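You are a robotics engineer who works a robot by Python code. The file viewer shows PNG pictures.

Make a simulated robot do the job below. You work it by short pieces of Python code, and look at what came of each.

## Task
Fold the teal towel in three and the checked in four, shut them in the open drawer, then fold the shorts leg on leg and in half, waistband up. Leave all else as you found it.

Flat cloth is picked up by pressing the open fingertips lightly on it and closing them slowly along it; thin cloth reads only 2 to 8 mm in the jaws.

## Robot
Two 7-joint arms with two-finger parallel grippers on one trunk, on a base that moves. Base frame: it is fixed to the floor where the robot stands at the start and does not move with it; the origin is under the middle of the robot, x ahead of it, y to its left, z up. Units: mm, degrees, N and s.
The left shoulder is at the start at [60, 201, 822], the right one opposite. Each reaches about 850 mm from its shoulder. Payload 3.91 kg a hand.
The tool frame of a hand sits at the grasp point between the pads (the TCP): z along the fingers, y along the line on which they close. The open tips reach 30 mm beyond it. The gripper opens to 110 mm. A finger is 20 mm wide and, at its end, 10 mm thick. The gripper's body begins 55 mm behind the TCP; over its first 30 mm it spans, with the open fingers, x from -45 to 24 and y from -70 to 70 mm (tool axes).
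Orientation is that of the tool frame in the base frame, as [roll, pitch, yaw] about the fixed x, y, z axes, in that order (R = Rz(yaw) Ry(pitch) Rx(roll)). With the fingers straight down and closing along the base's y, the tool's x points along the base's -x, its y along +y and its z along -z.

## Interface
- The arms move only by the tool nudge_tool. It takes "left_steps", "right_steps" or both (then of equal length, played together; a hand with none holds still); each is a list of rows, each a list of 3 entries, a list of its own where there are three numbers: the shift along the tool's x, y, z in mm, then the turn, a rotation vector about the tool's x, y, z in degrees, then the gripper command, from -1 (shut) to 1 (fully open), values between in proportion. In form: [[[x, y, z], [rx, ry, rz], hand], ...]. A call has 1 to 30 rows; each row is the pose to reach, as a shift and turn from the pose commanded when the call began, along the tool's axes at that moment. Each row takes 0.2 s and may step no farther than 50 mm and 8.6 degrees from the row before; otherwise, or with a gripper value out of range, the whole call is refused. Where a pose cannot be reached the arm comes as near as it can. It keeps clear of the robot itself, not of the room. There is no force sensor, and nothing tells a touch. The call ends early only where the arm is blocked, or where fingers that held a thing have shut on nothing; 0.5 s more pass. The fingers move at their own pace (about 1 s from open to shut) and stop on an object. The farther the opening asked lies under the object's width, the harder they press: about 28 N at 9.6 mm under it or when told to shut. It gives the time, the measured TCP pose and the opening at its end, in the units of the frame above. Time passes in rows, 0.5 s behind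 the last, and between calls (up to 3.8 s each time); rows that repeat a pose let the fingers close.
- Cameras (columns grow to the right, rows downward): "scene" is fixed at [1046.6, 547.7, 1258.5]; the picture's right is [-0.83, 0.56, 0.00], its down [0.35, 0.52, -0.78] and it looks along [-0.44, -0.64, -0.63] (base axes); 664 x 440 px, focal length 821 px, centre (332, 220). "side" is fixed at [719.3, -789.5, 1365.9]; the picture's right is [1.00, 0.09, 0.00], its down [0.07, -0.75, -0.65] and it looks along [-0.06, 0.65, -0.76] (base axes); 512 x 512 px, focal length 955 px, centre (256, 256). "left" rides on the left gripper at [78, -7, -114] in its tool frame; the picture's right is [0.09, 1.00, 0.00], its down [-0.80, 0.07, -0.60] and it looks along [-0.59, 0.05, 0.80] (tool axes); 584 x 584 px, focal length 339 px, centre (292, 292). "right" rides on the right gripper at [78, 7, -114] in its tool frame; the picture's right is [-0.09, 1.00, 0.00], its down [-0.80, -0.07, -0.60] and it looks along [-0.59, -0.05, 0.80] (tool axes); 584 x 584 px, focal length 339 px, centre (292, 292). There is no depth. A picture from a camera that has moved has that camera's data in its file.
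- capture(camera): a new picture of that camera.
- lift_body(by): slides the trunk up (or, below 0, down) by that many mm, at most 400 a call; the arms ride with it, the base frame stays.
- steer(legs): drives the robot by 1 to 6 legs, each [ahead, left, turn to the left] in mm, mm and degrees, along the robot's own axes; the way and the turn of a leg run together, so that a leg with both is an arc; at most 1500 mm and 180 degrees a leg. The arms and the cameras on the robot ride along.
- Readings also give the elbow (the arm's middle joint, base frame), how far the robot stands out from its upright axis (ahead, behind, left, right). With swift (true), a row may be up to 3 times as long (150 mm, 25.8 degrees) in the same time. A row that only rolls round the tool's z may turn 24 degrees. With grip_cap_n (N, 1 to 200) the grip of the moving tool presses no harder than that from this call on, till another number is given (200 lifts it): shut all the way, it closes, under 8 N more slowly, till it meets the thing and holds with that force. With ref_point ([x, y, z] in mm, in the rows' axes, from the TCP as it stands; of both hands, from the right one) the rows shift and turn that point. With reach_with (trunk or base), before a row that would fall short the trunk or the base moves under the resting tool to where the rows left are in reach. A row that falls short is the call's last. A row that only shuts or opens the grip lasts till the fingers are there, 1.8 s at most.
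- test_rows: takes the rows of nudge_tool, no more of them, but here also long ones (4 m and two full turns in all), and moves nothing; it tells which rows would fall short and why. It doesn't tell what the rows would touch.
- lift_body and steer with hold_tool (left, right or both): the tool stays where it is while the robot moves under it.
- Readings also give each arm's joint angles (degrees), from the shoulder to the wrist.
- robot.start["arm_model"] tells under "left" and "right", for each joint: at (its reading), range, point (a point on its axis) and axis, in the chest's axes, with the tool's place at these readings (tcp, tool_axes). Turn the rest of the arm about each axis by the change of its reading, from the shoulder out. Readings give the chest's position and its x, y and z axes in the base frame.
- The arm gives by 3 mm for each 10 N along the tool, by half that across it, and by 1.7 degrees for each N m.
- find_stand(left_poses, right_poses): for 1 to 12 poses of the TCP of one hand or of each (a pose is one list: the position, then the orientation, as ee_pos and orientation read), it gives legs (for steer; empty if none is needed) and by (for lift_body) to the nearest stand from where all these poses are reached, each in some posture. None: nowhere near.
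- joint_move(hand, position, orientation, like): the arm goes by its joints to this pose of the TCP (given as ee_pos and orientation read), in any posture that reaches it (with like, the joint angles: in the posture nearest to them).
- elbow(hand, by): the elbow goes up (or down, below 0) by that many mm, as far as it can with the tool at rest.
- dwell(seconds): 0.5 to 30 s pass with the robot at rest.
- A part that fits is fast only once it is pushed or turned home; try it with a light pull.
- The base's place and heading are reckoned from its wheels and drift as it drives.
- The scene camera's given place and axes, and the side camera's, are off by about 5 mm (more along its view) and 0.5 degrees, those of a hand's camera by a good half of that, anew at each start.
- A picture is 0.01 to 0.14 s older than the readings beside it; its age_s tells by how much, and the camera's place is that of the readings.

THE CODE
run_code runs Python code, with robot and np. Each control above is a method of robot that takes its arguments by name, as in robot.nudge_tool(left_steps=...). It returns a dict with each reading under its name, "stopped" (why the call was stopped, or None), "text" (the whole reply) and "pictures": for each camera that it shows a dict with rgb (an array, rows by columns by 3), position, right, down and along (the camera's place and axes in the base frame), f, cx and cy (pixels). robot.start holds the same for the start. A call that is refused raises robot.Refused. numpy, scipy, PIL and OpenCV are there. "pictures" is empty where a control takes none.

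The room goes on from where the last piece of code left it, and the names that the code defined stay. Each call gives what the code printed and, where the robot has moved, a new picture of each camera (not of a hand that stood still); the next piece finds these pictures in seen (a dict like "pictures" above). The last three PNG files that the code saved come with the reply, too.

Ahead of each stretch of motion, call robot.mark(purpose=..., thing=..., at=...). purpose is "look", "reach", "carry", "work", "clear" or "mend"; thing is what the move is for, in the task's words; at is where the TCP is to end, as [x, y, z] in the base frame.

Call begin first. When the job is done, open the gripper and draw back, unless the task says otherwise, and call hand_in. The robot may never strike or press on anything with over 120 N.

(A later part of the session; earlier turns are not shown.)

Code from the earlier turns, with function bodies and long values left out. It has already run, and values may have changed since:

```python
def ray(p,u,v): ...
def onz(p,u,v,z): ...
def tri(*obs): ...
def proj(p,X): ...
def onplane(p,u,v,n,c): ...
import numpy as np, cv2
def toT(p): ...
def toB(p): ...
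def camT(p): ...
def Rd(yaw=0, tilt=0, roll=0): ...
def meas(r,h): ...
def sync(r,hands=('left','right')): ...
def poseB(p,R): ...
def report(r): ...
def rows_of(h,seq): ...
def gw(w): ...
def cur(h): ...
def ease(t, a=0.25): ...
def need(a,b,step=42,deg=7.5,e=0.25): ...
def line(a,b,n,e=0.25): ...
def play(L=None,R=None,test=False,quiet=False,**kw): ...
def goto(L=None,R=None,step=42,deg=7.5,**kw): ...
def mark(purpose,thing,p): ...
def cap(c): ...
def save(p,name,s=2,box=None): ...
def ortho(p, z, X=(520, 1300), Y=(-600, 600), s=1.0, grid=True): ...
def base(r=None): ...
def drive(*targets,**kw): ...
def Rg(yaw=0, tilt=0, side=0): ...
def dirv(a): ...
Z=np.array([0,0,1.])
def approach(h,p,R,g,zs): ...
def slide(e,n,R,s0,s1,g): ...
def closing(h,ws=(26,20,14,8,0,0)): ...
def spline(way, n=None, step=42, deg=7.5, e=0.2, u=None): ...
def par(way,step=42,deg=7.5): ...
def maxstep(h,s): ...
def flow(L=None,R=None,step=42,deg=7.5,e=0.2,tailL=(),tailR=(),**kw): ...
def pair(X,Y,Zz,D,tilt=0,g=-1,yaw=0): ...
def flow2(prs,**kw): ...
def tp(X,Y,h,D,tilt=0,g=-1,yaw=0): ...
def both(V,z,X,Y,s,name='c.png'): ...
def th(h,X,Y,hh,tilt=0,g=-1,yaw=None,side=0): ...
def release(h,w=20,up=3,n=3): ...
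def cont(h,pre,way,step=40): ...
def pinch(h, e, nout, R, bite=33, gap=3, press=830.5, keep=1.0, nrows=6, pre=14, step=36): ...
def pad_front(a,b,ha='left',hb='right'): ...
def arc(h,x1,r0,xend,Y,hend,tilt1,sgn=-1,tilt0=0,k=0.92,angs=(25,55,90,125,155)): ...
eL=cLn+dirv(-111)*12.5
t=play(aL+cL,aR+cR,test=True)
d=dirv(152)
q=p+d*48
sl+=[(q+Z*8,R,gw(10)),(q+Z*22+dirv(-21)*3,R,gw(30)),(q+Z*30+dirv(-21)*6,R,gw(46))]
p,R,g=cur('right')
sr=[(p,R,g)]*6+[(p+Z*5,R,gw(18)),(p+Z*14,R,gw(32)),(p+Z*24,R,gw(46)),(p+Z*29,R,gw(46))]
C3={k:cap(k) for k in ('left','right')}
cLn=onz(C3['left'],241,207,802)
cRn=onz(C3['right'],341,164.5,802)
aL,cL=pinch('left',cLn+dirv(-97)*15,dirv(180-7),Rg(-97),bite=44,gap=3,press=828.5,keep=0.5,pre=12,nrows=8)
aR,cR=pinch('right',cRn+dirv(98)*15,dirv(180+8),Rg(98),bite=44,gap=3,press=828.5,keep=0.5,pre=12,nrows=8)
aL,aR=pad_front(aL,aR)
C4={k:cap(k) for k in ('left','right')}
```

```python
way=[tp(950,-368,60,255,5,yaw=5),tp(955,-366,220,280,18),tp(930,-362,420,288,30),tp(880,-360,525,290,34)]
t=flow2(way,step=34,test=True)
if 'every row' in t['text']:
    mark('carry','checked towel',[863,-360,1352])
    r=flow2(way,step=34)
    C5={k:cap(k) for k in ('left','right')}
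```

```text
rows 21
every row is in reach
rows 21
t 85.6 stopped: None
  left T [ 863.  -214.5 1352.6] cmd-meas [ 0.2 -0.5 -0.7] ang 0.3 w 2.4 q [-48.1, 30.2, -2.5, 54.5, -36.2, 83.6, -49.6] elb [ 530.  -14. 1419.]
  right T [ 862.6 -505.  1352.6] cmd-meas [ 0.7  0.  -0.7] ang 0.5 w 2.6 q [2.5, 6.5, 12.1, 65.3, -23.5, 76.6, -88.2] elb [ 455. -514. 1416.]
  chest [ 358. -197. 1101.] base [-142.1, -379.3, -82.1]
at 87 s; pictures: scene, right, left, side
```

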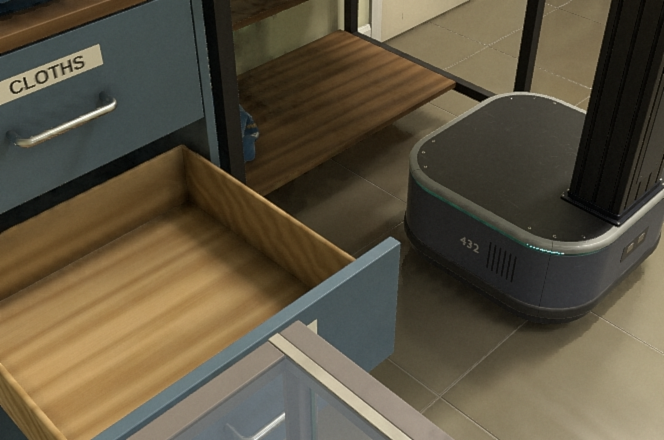

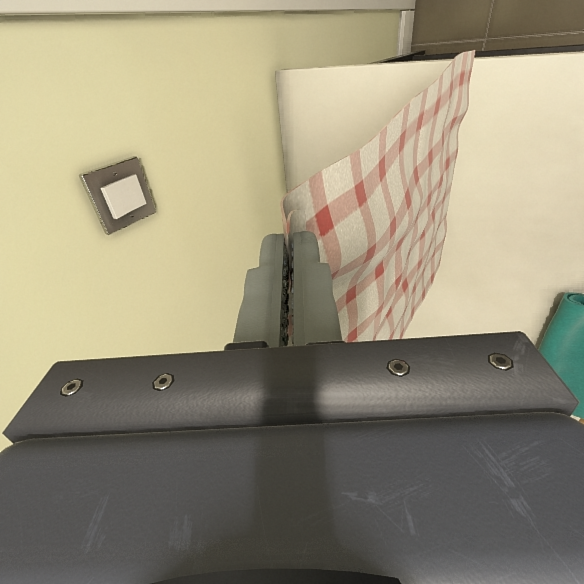

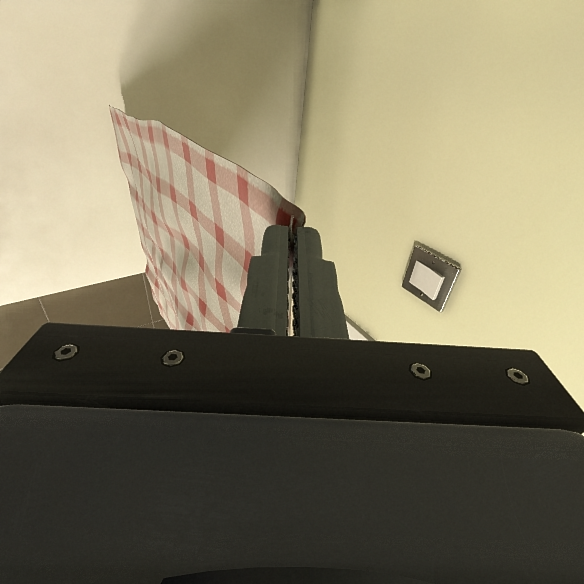

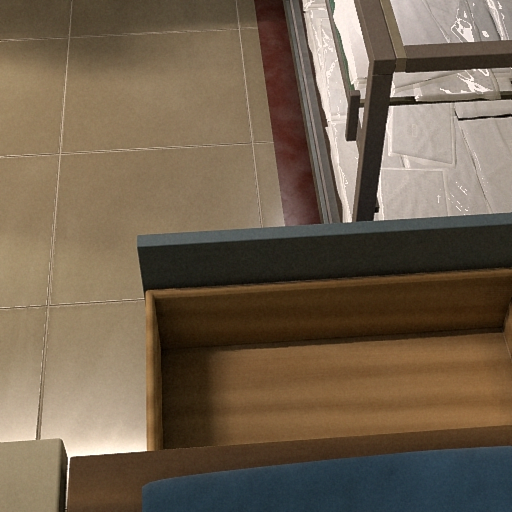

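```python
save(C5['right'],'a.png',4,(260,35,500,350))
save(C5['left'],'b.png',4.5,(90,85,330,345))
for z in (802,820,840,860,880,900,920):
    a=onz(C5['left'],110,105.5,z);b=onz(C5['right'],473.5,50.5,z);print(z,a,b,np.linalg.norm(a-b))
print(tri((C5['right'],473.5,50.5),(C5['left'],160,313)))
```

```text
802 [ 899.1 -240.2  802. ] [ 909.7 -548.   802. ] 308.0664767640146
820 [ 896.2 -237.3  820. ] [ 906.5 -549.   820. ] 311.96027387900307
840 [ 892.9 -234.   840. ] [ 902.9 -550.2  840. ] 316.2873385070423
860 [ 889.6 -230.8  860. ] [ 899.3 -551.3  860. ] 320.61503365125833
880 [ 886.3 -227.6  880. ] [ 895.6 -552.4  880. ] 324.94333411942785
900 [ 883.  -224.3  900. ] [ 892.  -553.5  900. ] 329.2722160405071
920 [ 879.6 -221.1  920. ] [ 888.4 -554.6  920. ] 333.60165677934816
(array([ 888.6, -555.3,  932.8]), [2.5, 2.5])
at 87 s; pictures: a.png, b.png
```

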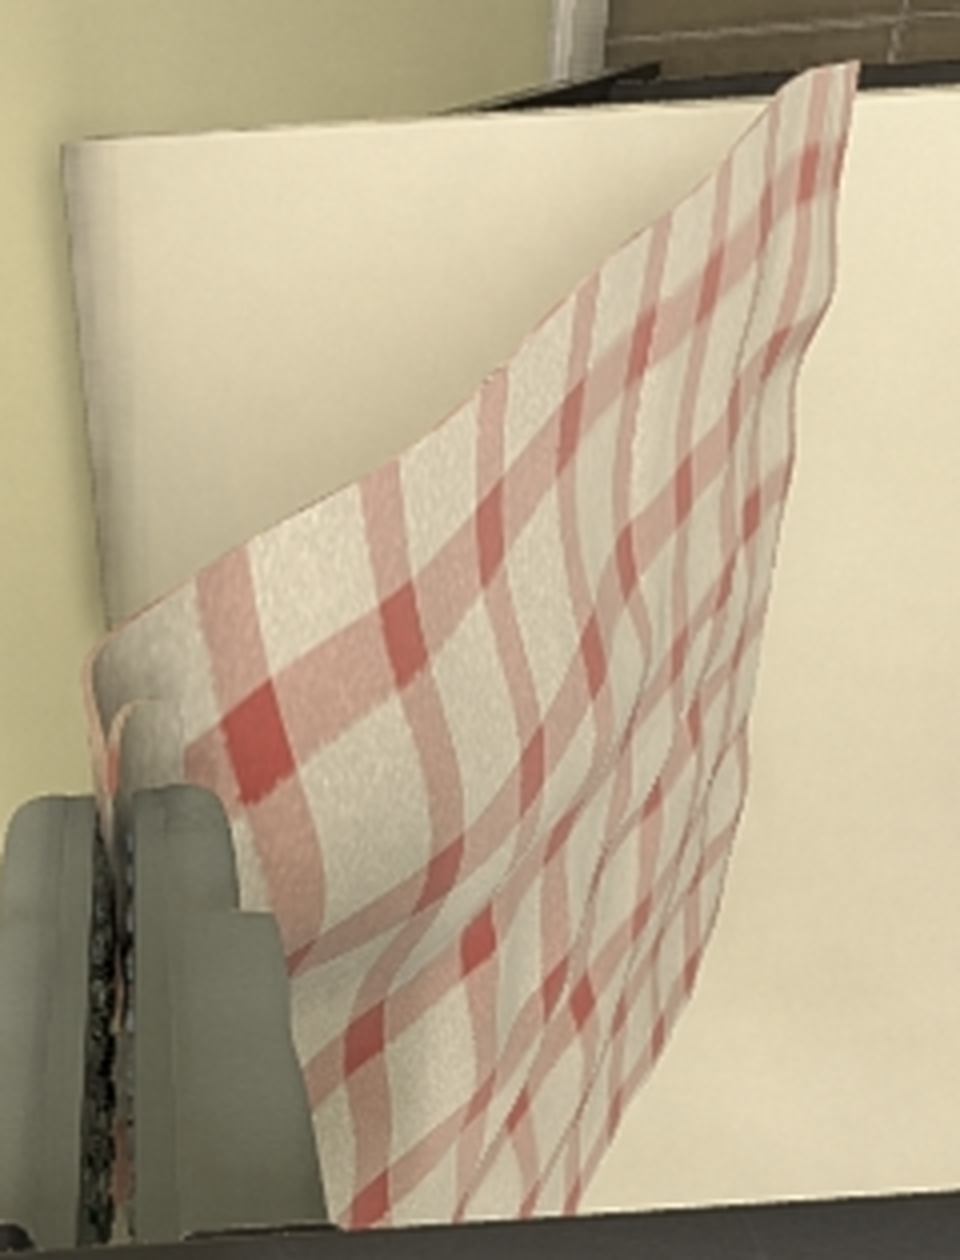

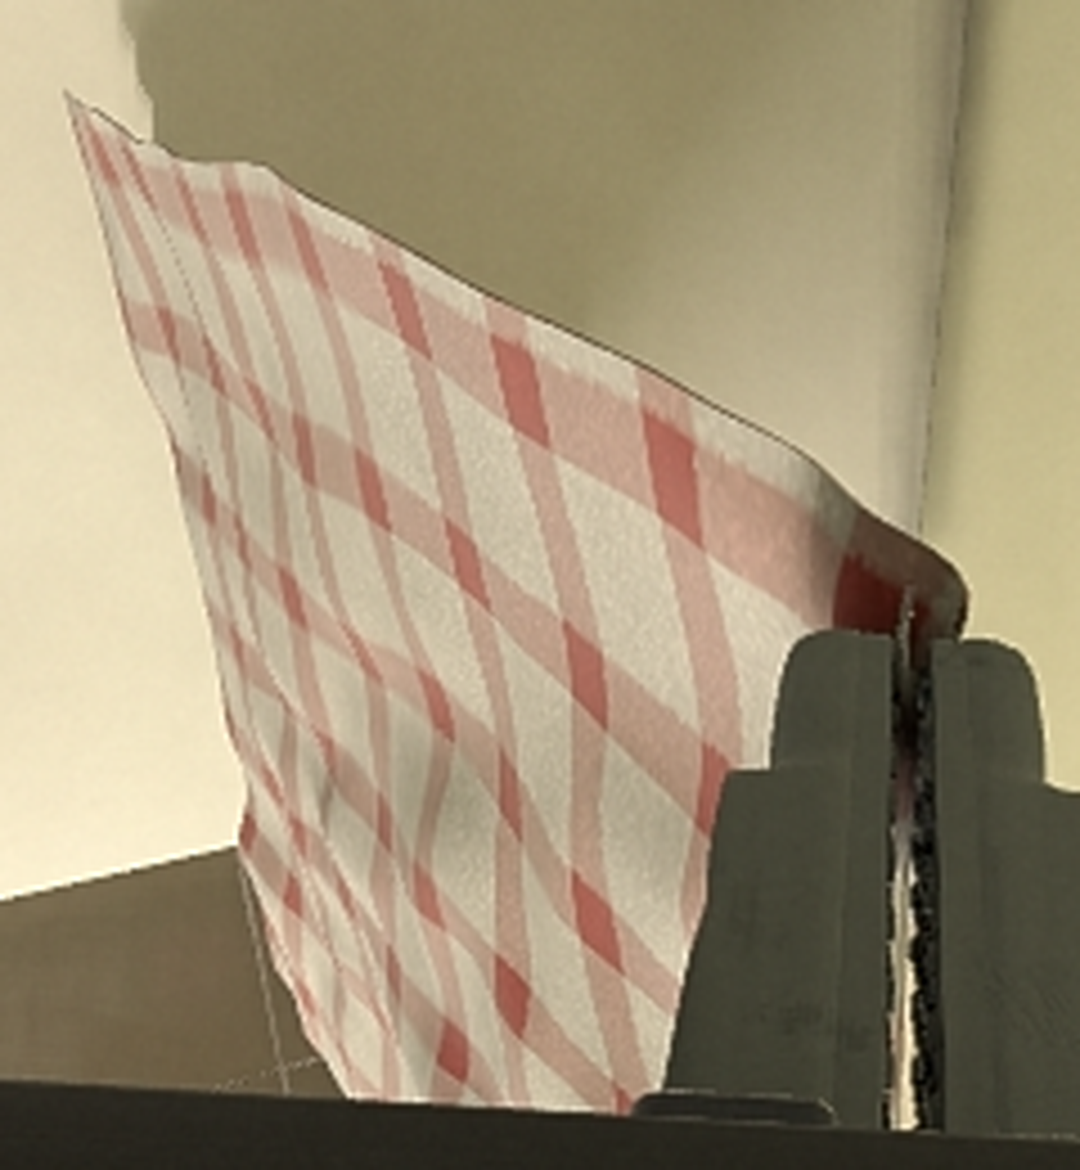

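```python
mark('carry','checked towel',[720,-490,1352])
r=drive((205,-325,0))
def tp2(X,Y,h,D,tilt,dR=0):
    # dR: how much shorter the cloth hangs from the right hand
    return th('left',X,Y+D/2,h,tilt), th('right',X,Y-D/2,h-dR,tilt)
YC=-376; D=296
way=[tp2(800,YC-20,490,D,32,15),tp2(830,YC,450,D,32,19),tp2(800,YC,412,D,28,19),tp2(740,YC,365,D,21,19),tp2(660,YC,300,D,11,19),tp2(590,YC,250,D,4,19),tp2(535,YC,225,D,0,19)]
t=flow2(way,step=28,test=True)
```

```text
legs [[-151.2 -132.1    0. ]]
t 88.8 stopped: None
  left T [ 708.1 -350.2 1352. ] cmd-meas [0. 0. 0.] ang 0.0 w 2.4 q [-48.0, 30.2, -2.4, 54.6, -36.1, 83.6, -49.6] elb [ 378. -145. 1419.]
  right T [ 705.1 -641.  1352.7] cmd-meas [0. 0. 0.] ang 0.0 w 2.6 q [2.7, 6.1, 12.0, 65.8, -23.2, 75.9, -88.4] elb [ 295. -646. 1416.]
  chest [ 204. -328. 1101.] base [-295.4, -248.9, -82.7]
base T [ 205.9 -326.8   -0.6] out [530.0, 290.0, 300.0, 410.0]
rows 26
every row is in reach
at 90 s; pictures: scene, right, left, side
```

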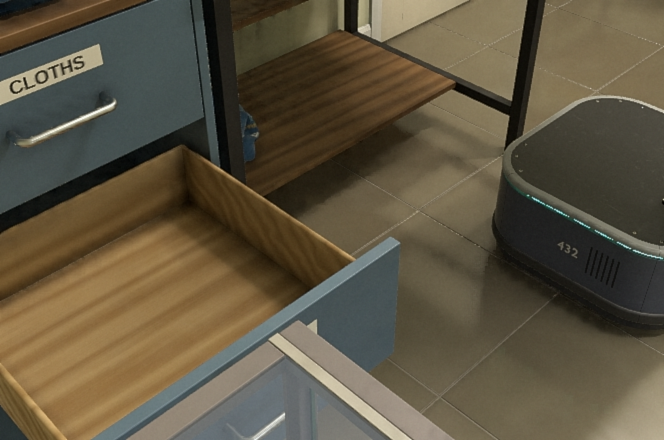

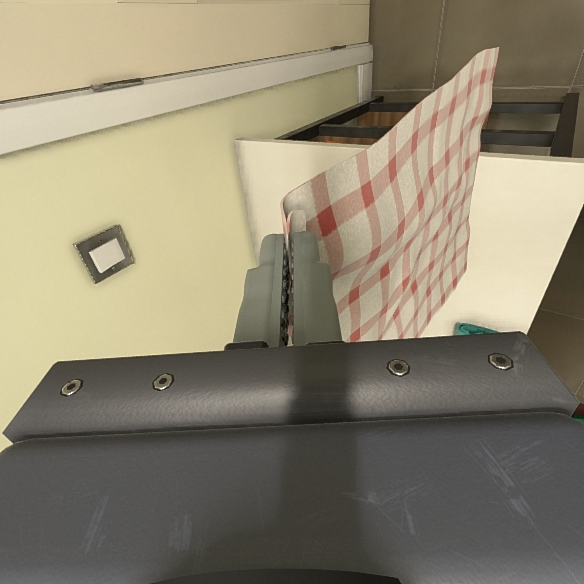

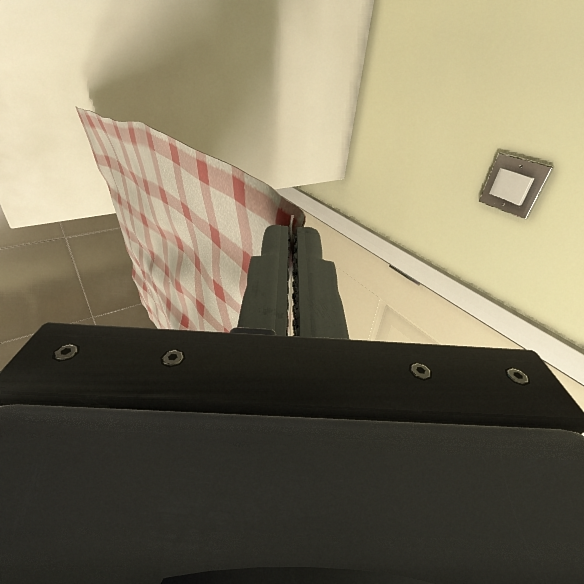

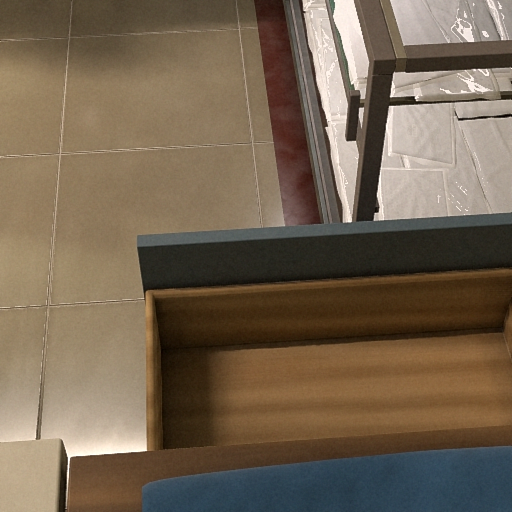

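```python
C6={k:camT(v) for k,v in seen.items()}
print('table near right corner',onz(C6['left'],8,228,802),'far',onz(C6['left'],345,180,802),onz(C6['right'],584,163,802),'teal',onz(C6['right'],458,324,815))
mark('carry','checked towel',[813,YC,1275])
r=flow2(way[:2],step=28)
C7={k:cap(k) for k in ('left','right')}
```

```text
table near right corner [ 560.6 -544.7  802. ] far [1267.2 -553.   802. ] [ 582.6 -539.5  802. ] teal [ 685.9 -195.7  815. ]
rows 9
t 92.8 stopped: None
  left T [ 814.3 -227.8 1276.6] cmd-meas [-0.2 -0.2  0.8] ang 0.2 w 2.4 q [-27.5, 31.3, -3.4, 57.3, -29.4, 70.1, -65.4] elb [ 421. -105. 1400.]
  right T [ 814.6 -520.5 1258.9] cmd-meas [-0.5 -3.5 -0.5] ang 0.4 w 2.6 q [-7.9, 26.5, 13.3, 63.0, -34.7, 67.3, -71.3] elb [ 408. -615. 1393.]
  chest [ 205. -327. 1101.] base [-295.4, -248.9, -82.6]
at 95 s; pictures: scene, right, left, side
```

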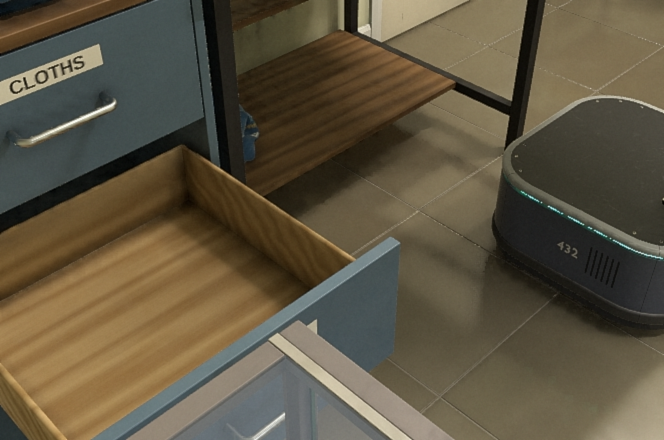

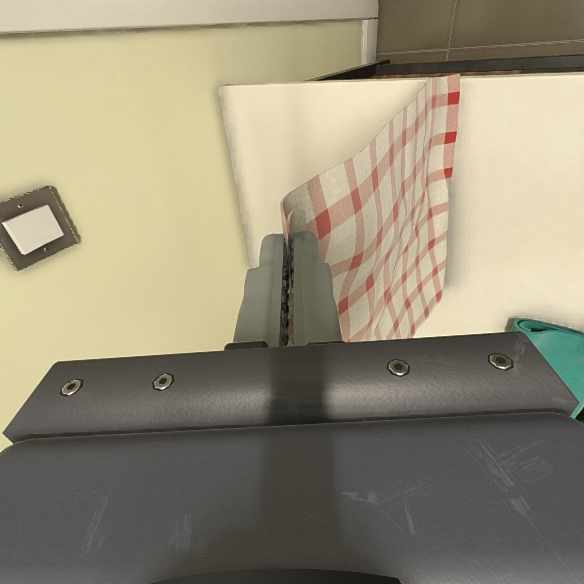

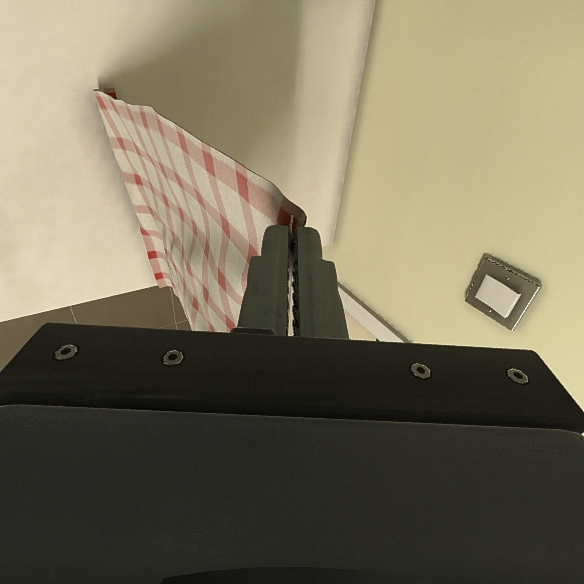

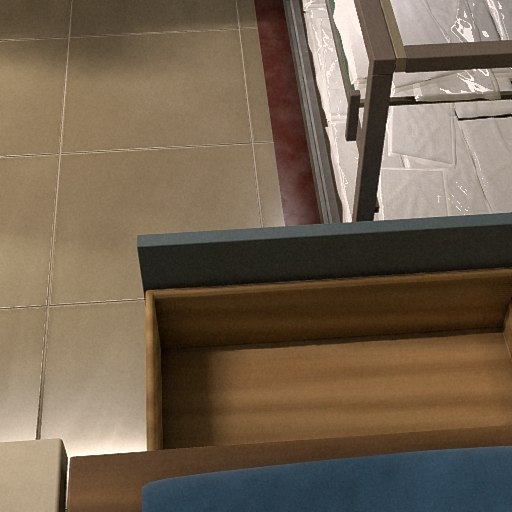

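```python
save(C7['right'],'a.png',4,(260,55,500,350))
save(C7['left'],'b.png',4.5,(80,75,320,345))
print('R bottom corner',onz(C7['right'],458.5,73.5,802),tri((C7['right'],458.5,73.5),(C7['left'],158,287)))
print('R bend',onz(C7['right'],430,77,802),'L bend',onz(C7['left'],95,91,802),'L corner',onz(C7['left'],116,89,802))
print('table right edge',onz(C7['right'],520,74,802),onz(C7['right'],380,79,802),onz(C7['left'],100,297,802),'teal',onz(C7['right'],515,319,815),onz(C7['right'],583,333,810))
```

```text
R bottom corner [ 843.2 -545.6  802. ] (array([ 839.8, -546.5,  811.4]), [1.7, 1.7])
R bend [ 878.1 -542.8  802. ] L bend [ 805.8 -226.3  802. ] L corner [ 831.5 -223.5  802. ]
table right edge [ 774.2 -542.6  802. ] [ 947.3 -542.6  802. ] [ 741.1 -544.7  802. ] teal [ 686.5 -197.5  815. ] [ 596.8 -200.1  810. ]
at 95 s; pictures: a.png, b.png
```

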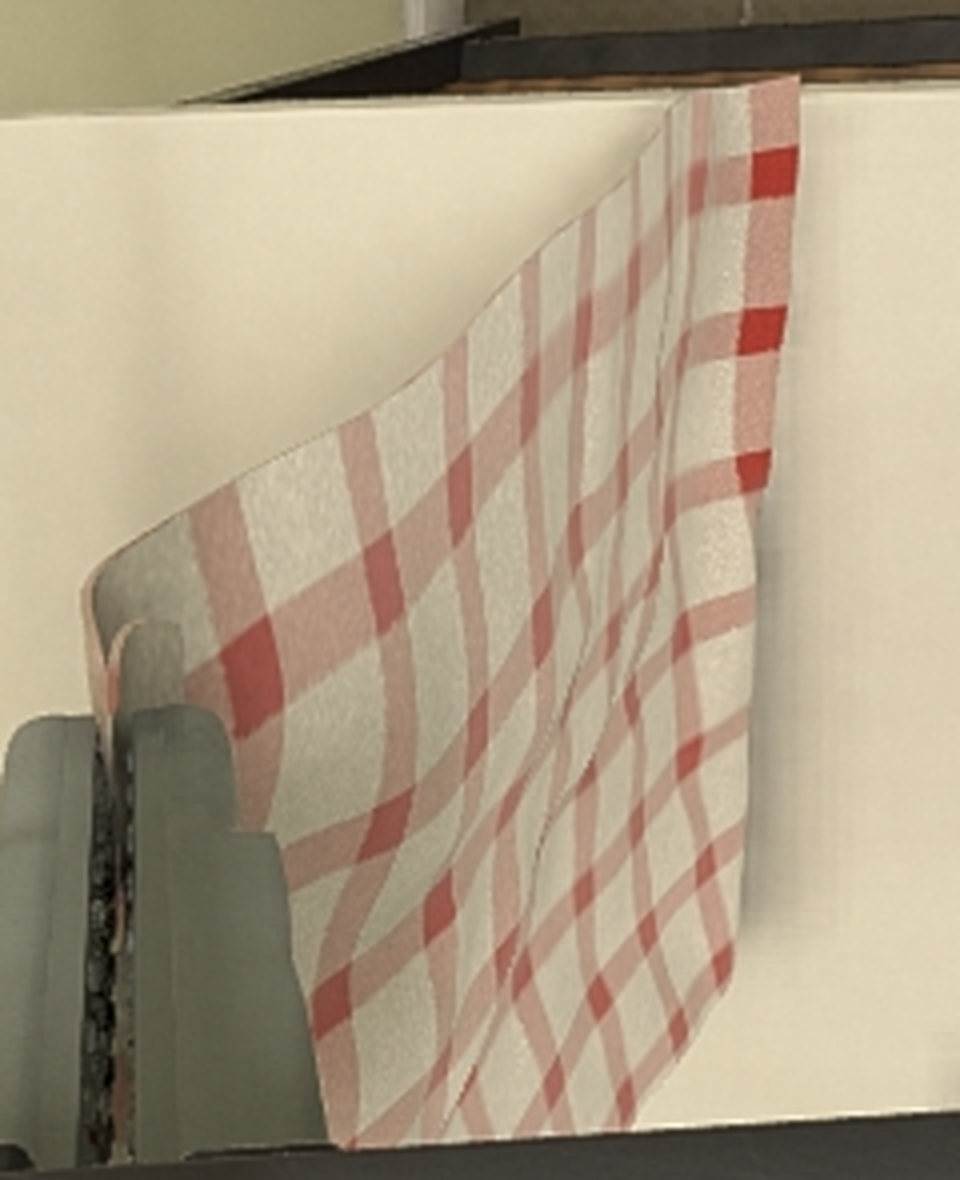

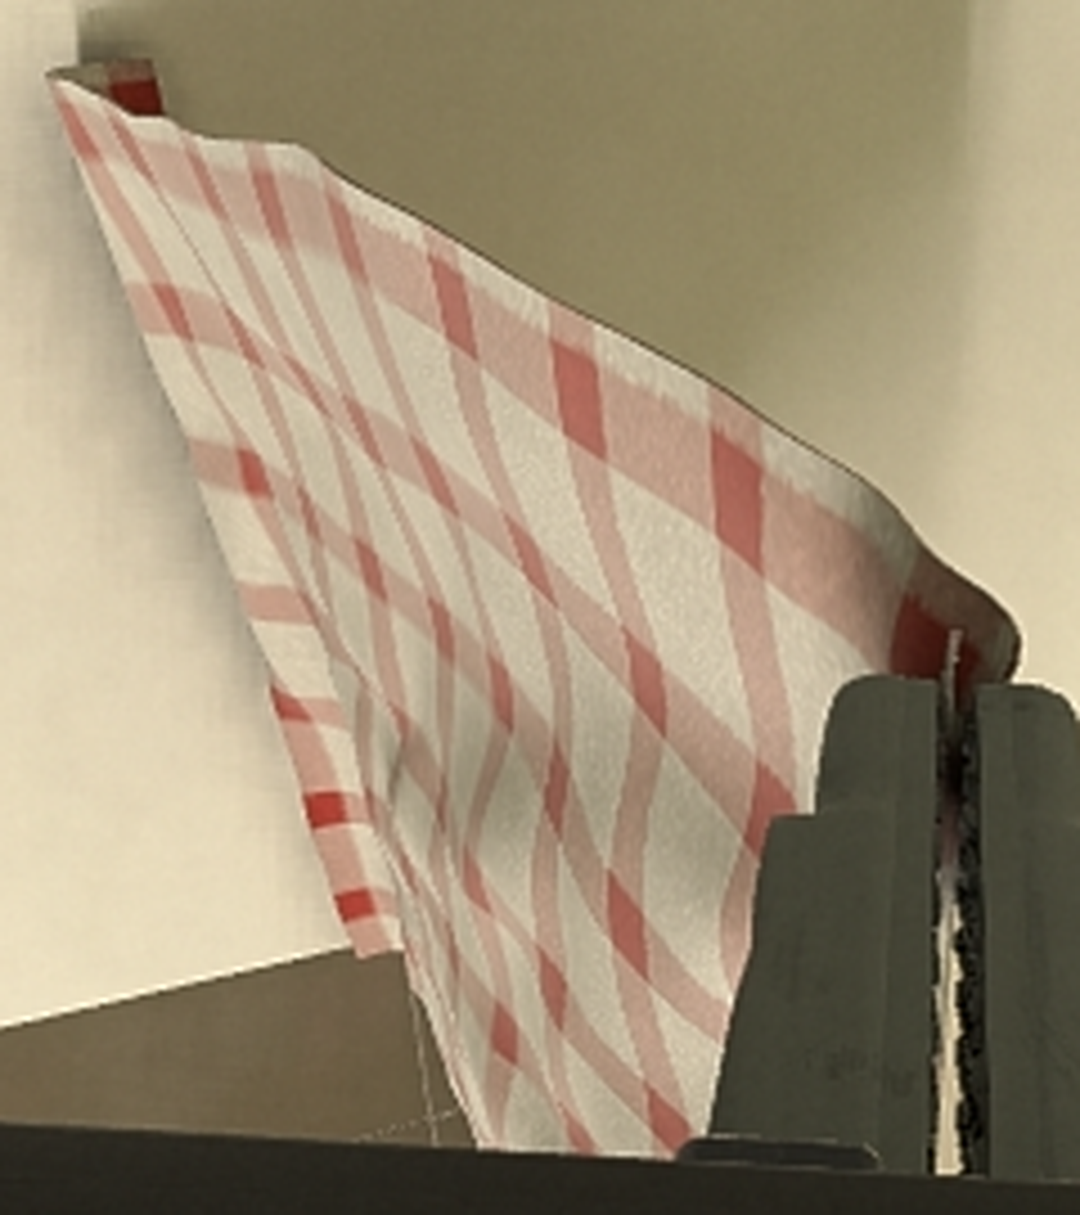

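```python
YC=-374; D=287; dR=12
up=[tp2(850,YC,480,D,36,dR),tp2(885,YC,492,D,40,dR)]
way=[tp2(855,YC,465,D,37,dR),tp2(800,YC,447,D,32,dR),tp2(740,YC,415,D,25,dR),tp2(670,YC,357,D,16,dR),tp2(600,YC,300,D,8,dR),tp2(545,YC,262,D,2,dR),tp2(505,YC,250,D,0,dR)]
t=flow2(up+way,step=28,test=True)
if 'every row' in t['text']:
    mark('mend','checked towel, freeing its end',[866,YC,1317])
    r=flow2(up,step=24)
    mark('work','checked towel, laying it flat',[505,YC,1082])
    r=flow2(way,step=26,e=0.12)
    C8={k:cap(k) for k in ('left','right')}
    both(C8,802,(480,900),(-580,-170),1.7)
```

```text
rows 24
every row is in reach
rows 5
t 96.5 stopped: None
  left T [ 865.6 -229.3 1316.3] cmd-meas [ 0.1 -1.2  0.7] ang 0.2 w 2.2 q [-26.6, 38.2, -3.3, 42.3, -30.9, 69.4, -69.3] elb [ 451. -125. 1383.]
  right T [ 865.7 -516.8 1305.3] cmd-meas [ 0.  -0.7 -0.3] ang 0.0 w 2.6 q [-10.5, 33.1, 13.0, 48.1, -37.5, 67.0, -73.9] elb [ 441. -596. 1379.]
  chest [ 205. -327. 1101.] base [-295.4, -248.9, -82.6]
rows 20
t 101.9 stopped: None
  left T [ 504.9 -229.9 1081.5] cmd-meas [ 0.1 -0.6  0.5] ang 0.2 w 2.4 q [-32.3, 7.6, 1.1, 121.1, -18.6, 63.9, -45.9] elb [ 303.  -34. 1424.]
  right T [ 505.4 -517.  1069.7] cmd-meas [-0.4 -0.5  0.3] ang 0.3 w 2.6 q [-5.1, -0.2, 11.8, 125.3, -21.9, 62.5, -62.1] elb [ 258. -645. 1419.]
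  chest [ 203. -327. 1101.] base [-295.4, -248.9, -82.6]
at 102 s; pictures: scene, right, left, side, c.png
```

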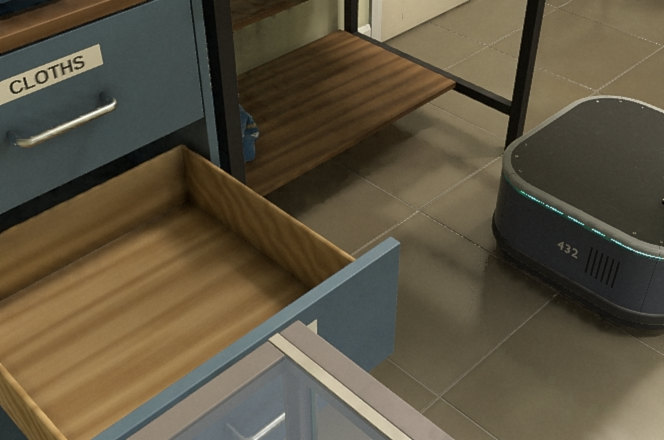

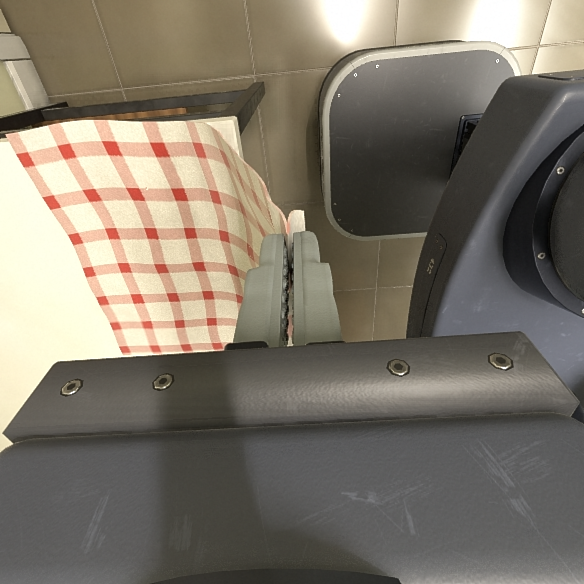

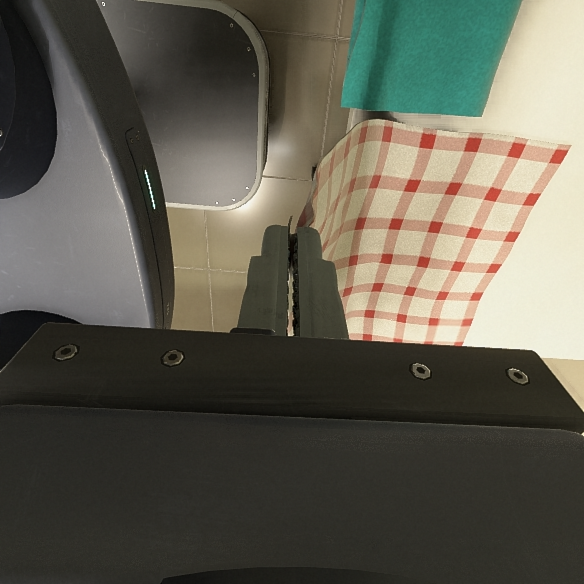

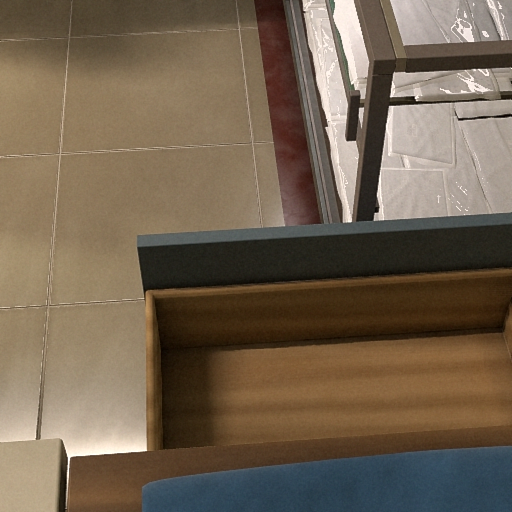

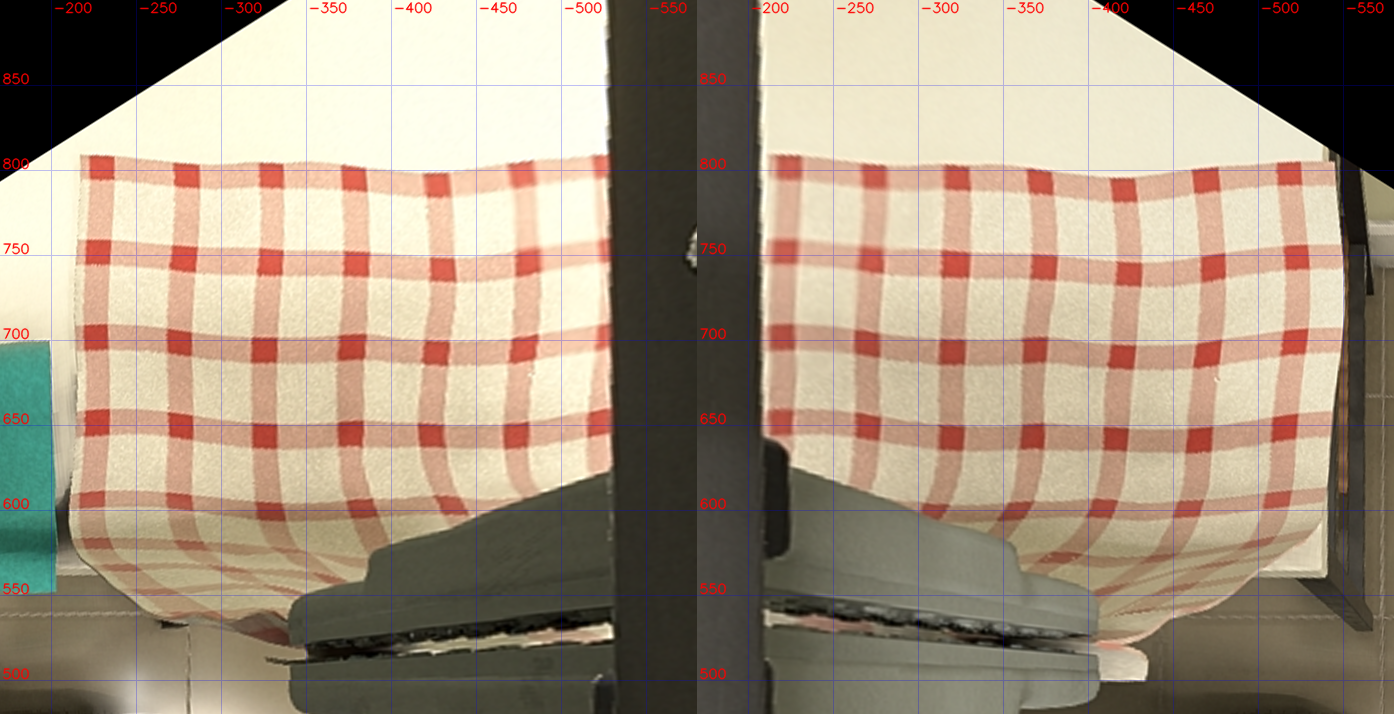

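```python
mark('work','checked towel, first fold',[770,YC,836])
t=flow2([tp2(478,YC,250,D,-4,dR)],test=True)
r=flow2([tp2(478,YC,250,D,-4,dR)],step=16)
C9={k:cap(k) for k in ('left','right')}
print(onz(C9['left'],570,146,802))
both(C9,802,(480,900),(-580,-170),1.7)
```

```text
rows 1
every row is in reach
rows 3
t 103.3 stopped: None
  left T [ 480.1 -230.6 1081.6] cmd-meas [0.  0.1 0.3] ang 0.2 w 2.4 q [-32.7, 6.4, 1.9, 122.6, -15.2, 66.7, -46.1] elb [ 297.  -30. 1424.]
  right T [ 480.5 -518.  1069.6] cmd-meas [-0.4  0.5  0.3] ang 0.2 w 2.6 q [-5.2, -1.7, 11.8, 126.9, -19.3, 66.3, -63.2] elb [ 250. -645. 1418.]
  chest [ 203. -327. 1101.] base [-295.4, -248.9, -82.6]
[ 748.6 -215.2  802. ]
at 104 s; pictures: scene, right, left, side, c.png
```

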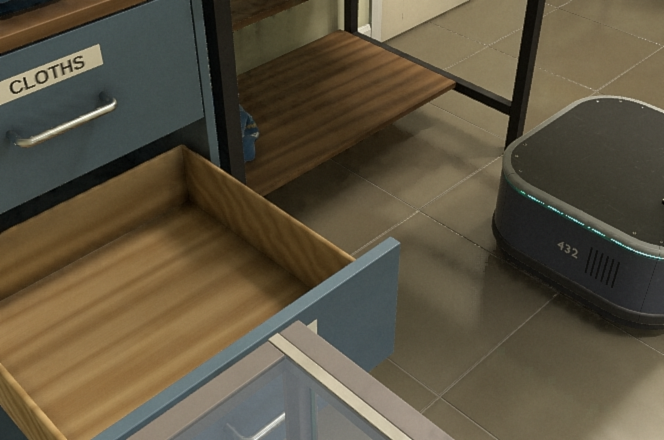

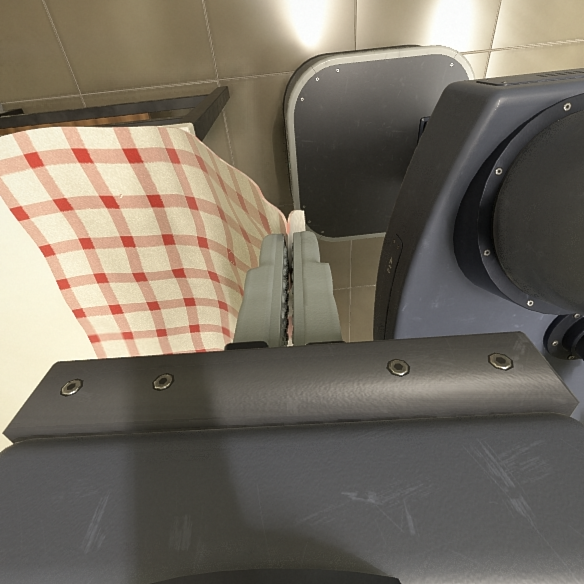

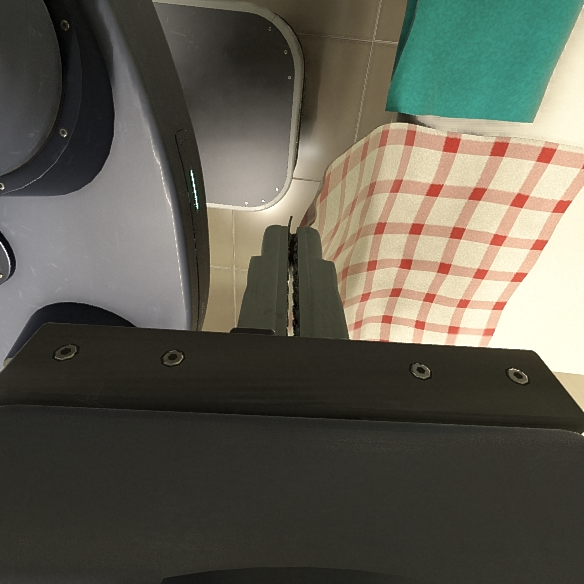

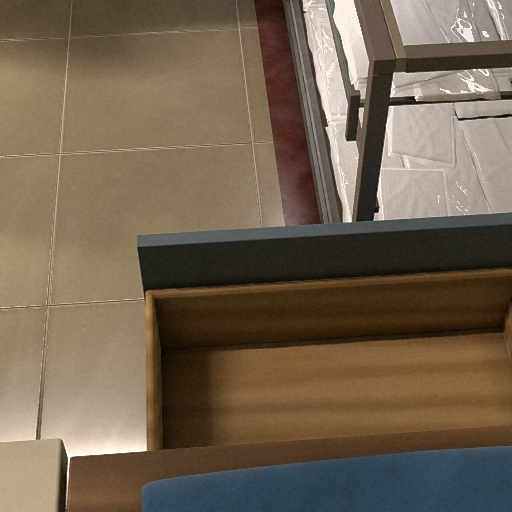

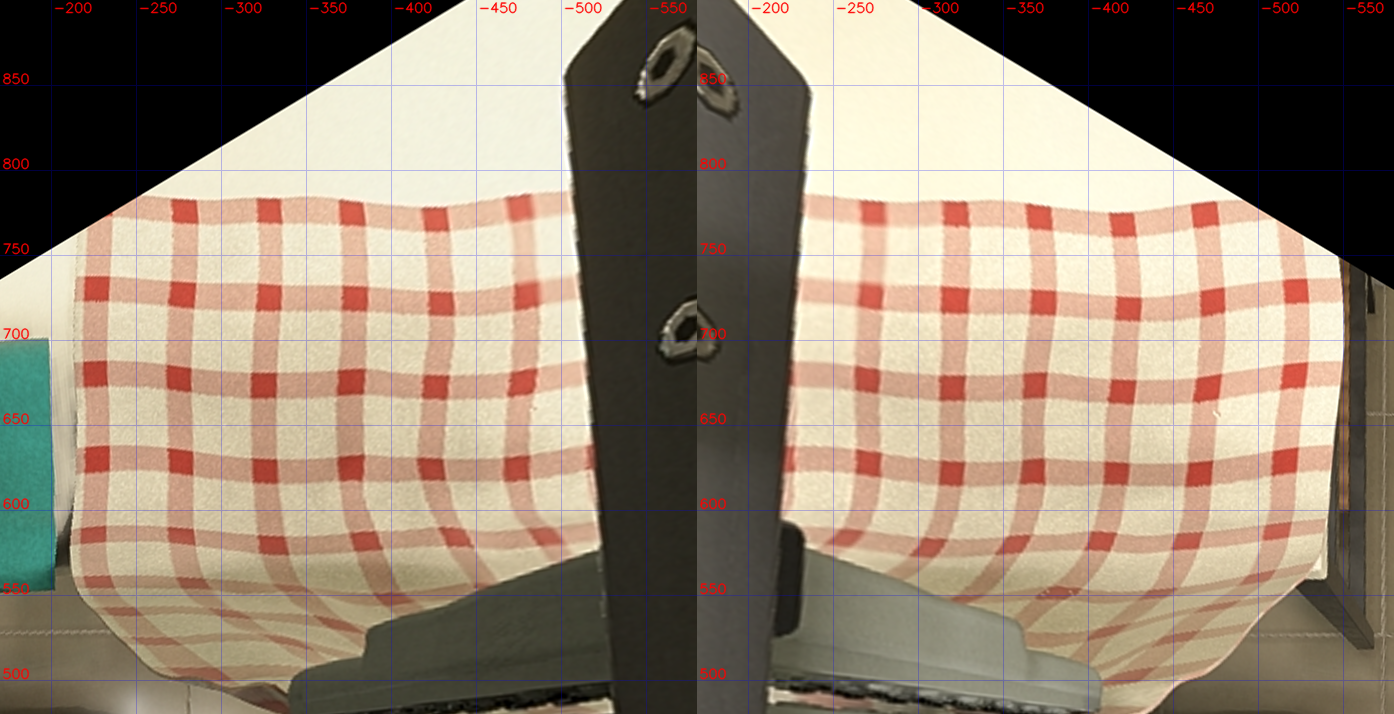

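```python
def pol(h,x0,r_,a,Y,tilt,dh=0): return th(h,x0+r_*np.cos(np.radians(a)),Y,r_*np.sin(np.radians(a))+dh,tilt)
wl=[pol('left',540,222,88,-233,-10),pol('left',540,203,62,-234,-18),pol('left',540,200,36,-234,-26),pol('left',540,210,15,-234,-32,3),th('left',760,-234,12,-35)]
wr=[pol('right',540,210,88,-519,-10),pol('right',540,191,62,-520,-18),pol('right',540,188,36,-520,-26),pol('right',540,198,15,-520,-32,3),th('right',747,-520,12,-35)]
t=flow(wl,wr,step=30,test=True)
if 'every row' in t['text']:
    r=flow(wl,wr,step=30)
    C10={k:cap(k) for k in ('left','right')}
    both(C10,804,(500,860),(-580,-170),1.7)
```

```text
rows 18
every row is in reach
rows 18
t 108.7 stopped: None
  left T [ 777.2 -234.3  838.6] cmd-meas [ 0.   0.3 -0. ] ang 0.3 w 2.4 q [-6.4, 93.0, -3.8, 16.6, -9.7, 107.6, -77.7] elb [ 599. -171. 1098.]
  right T [ 765.  -520.6  838.1] cmd-meas [-0.8  0.6  0.5] ang 0.1 w 2.6 q [2.8, 83.5, 4.2, 31.3, -21.8, 101.3, -82.4] elb [ 596. -560. 1132.]
  chest [ 206. -327. 1101.] base [-295.4, -248.9, -82.6]
at 109 s; pictures: scene, right, left, side, c.png
```

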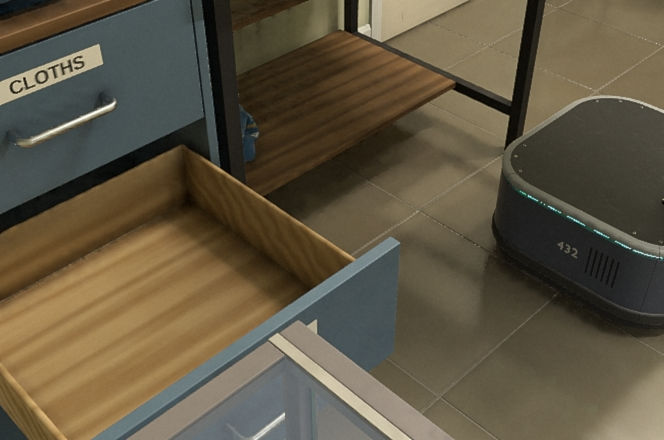

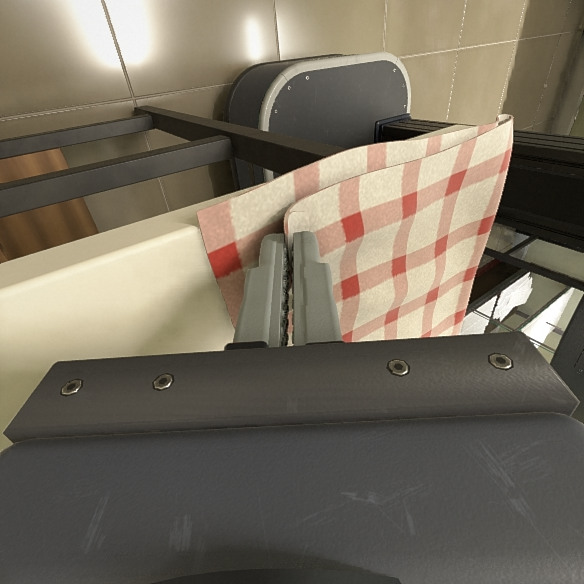

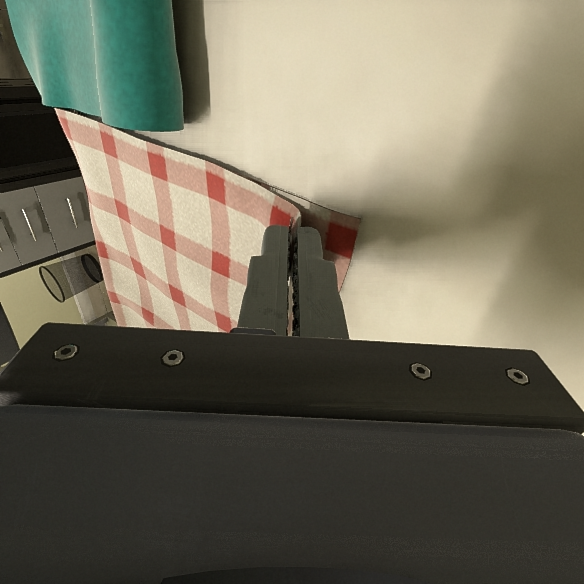

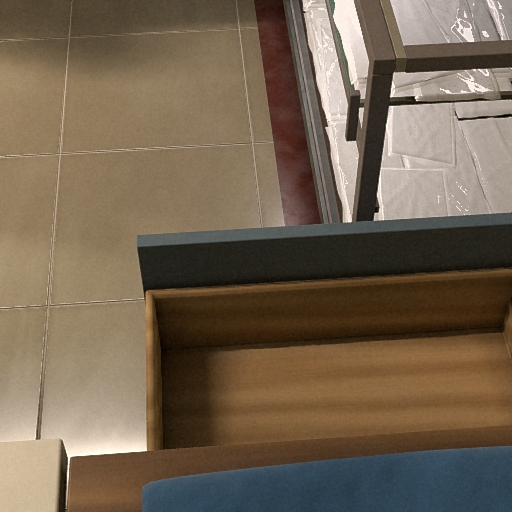

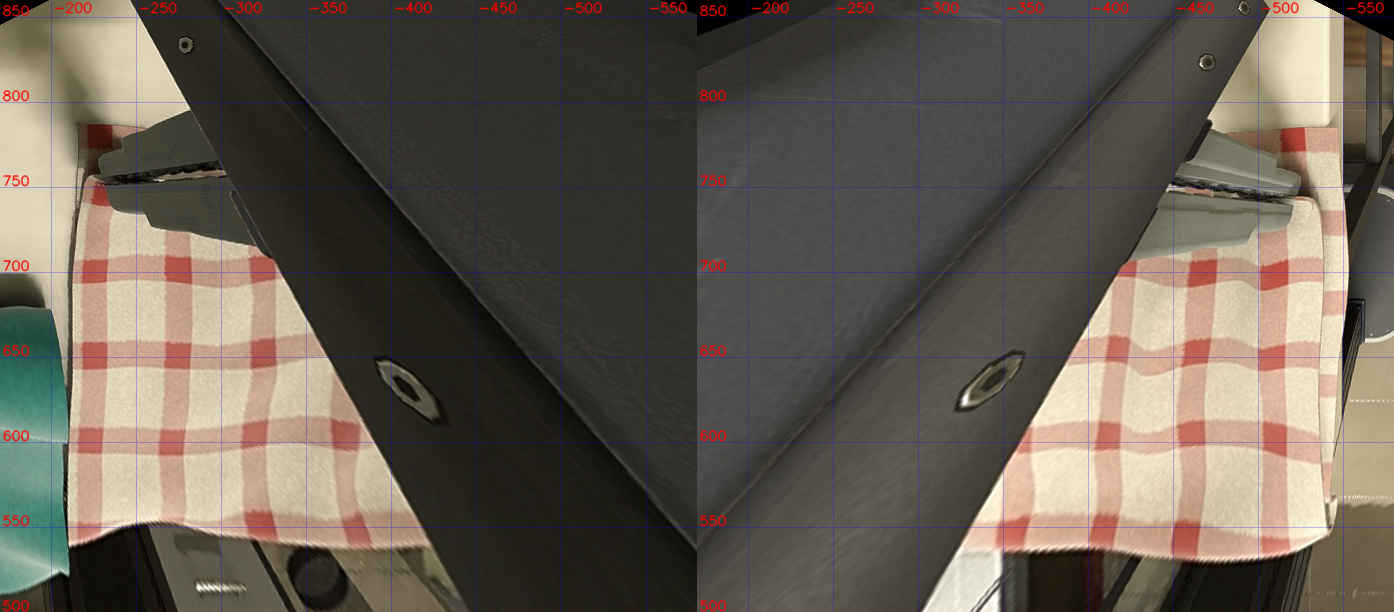

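```python
mark('clear','checked towel',[790,-525,890])
def rel2(h,X,Y):
    return [th(h,X,Y-5,12,-35),th(h,X,Y-5,13,-33,gw(14)),th(h,X,Y-5,15,-31,gw(22)),th(h,X+1,Y-5,16,-29,gw(24)),th(h,X+6,Y-5,17,-26,gw(24)),th(h,X+18,Y-5,22,-21,gw(24)),th(h,X+30,Y-5,38,-14,gw(28)),th(h,X+34,Y-5,62,-7,gw(36)),th(h,X+30,Y-5,85,0,gw(44))]
sl=rel2('left',759,-234); sr=rel2('right',746,-520)
t=play(sl,sr,test=True)
r=play(sl,sr)
C11={k:cap(k) for k in ('left','right')}
both(C11,804,(560,860),(-580,-170),1.7)
```

```text
every row is in reach
t 111.8 stopped: None
  left T [ 788.9 -239.5  916.3] cmd-meas [0.1 0.5 0.7] ang 0.2 w 44.4 q [-16.6, 58.9, -8.7, 69.4, -14.7, 57.0, -69.2] elb [ 541. -147. 1293.]
  right T [ 776.7 -525.7  916.2] cmd-meas [-0.7  0.7  0.8] ang 0.1 w 43.8 q [0.4, 52.0, 3.7, 75.7, -28.2, 56.3, -72.0] elb [ 526. -605. 1296.]
  chest [ 205. -327. 1100.] base [-295.4, -248.9, -82.6]
at 112 s; pictures: scene, right, left, side, c.png
```

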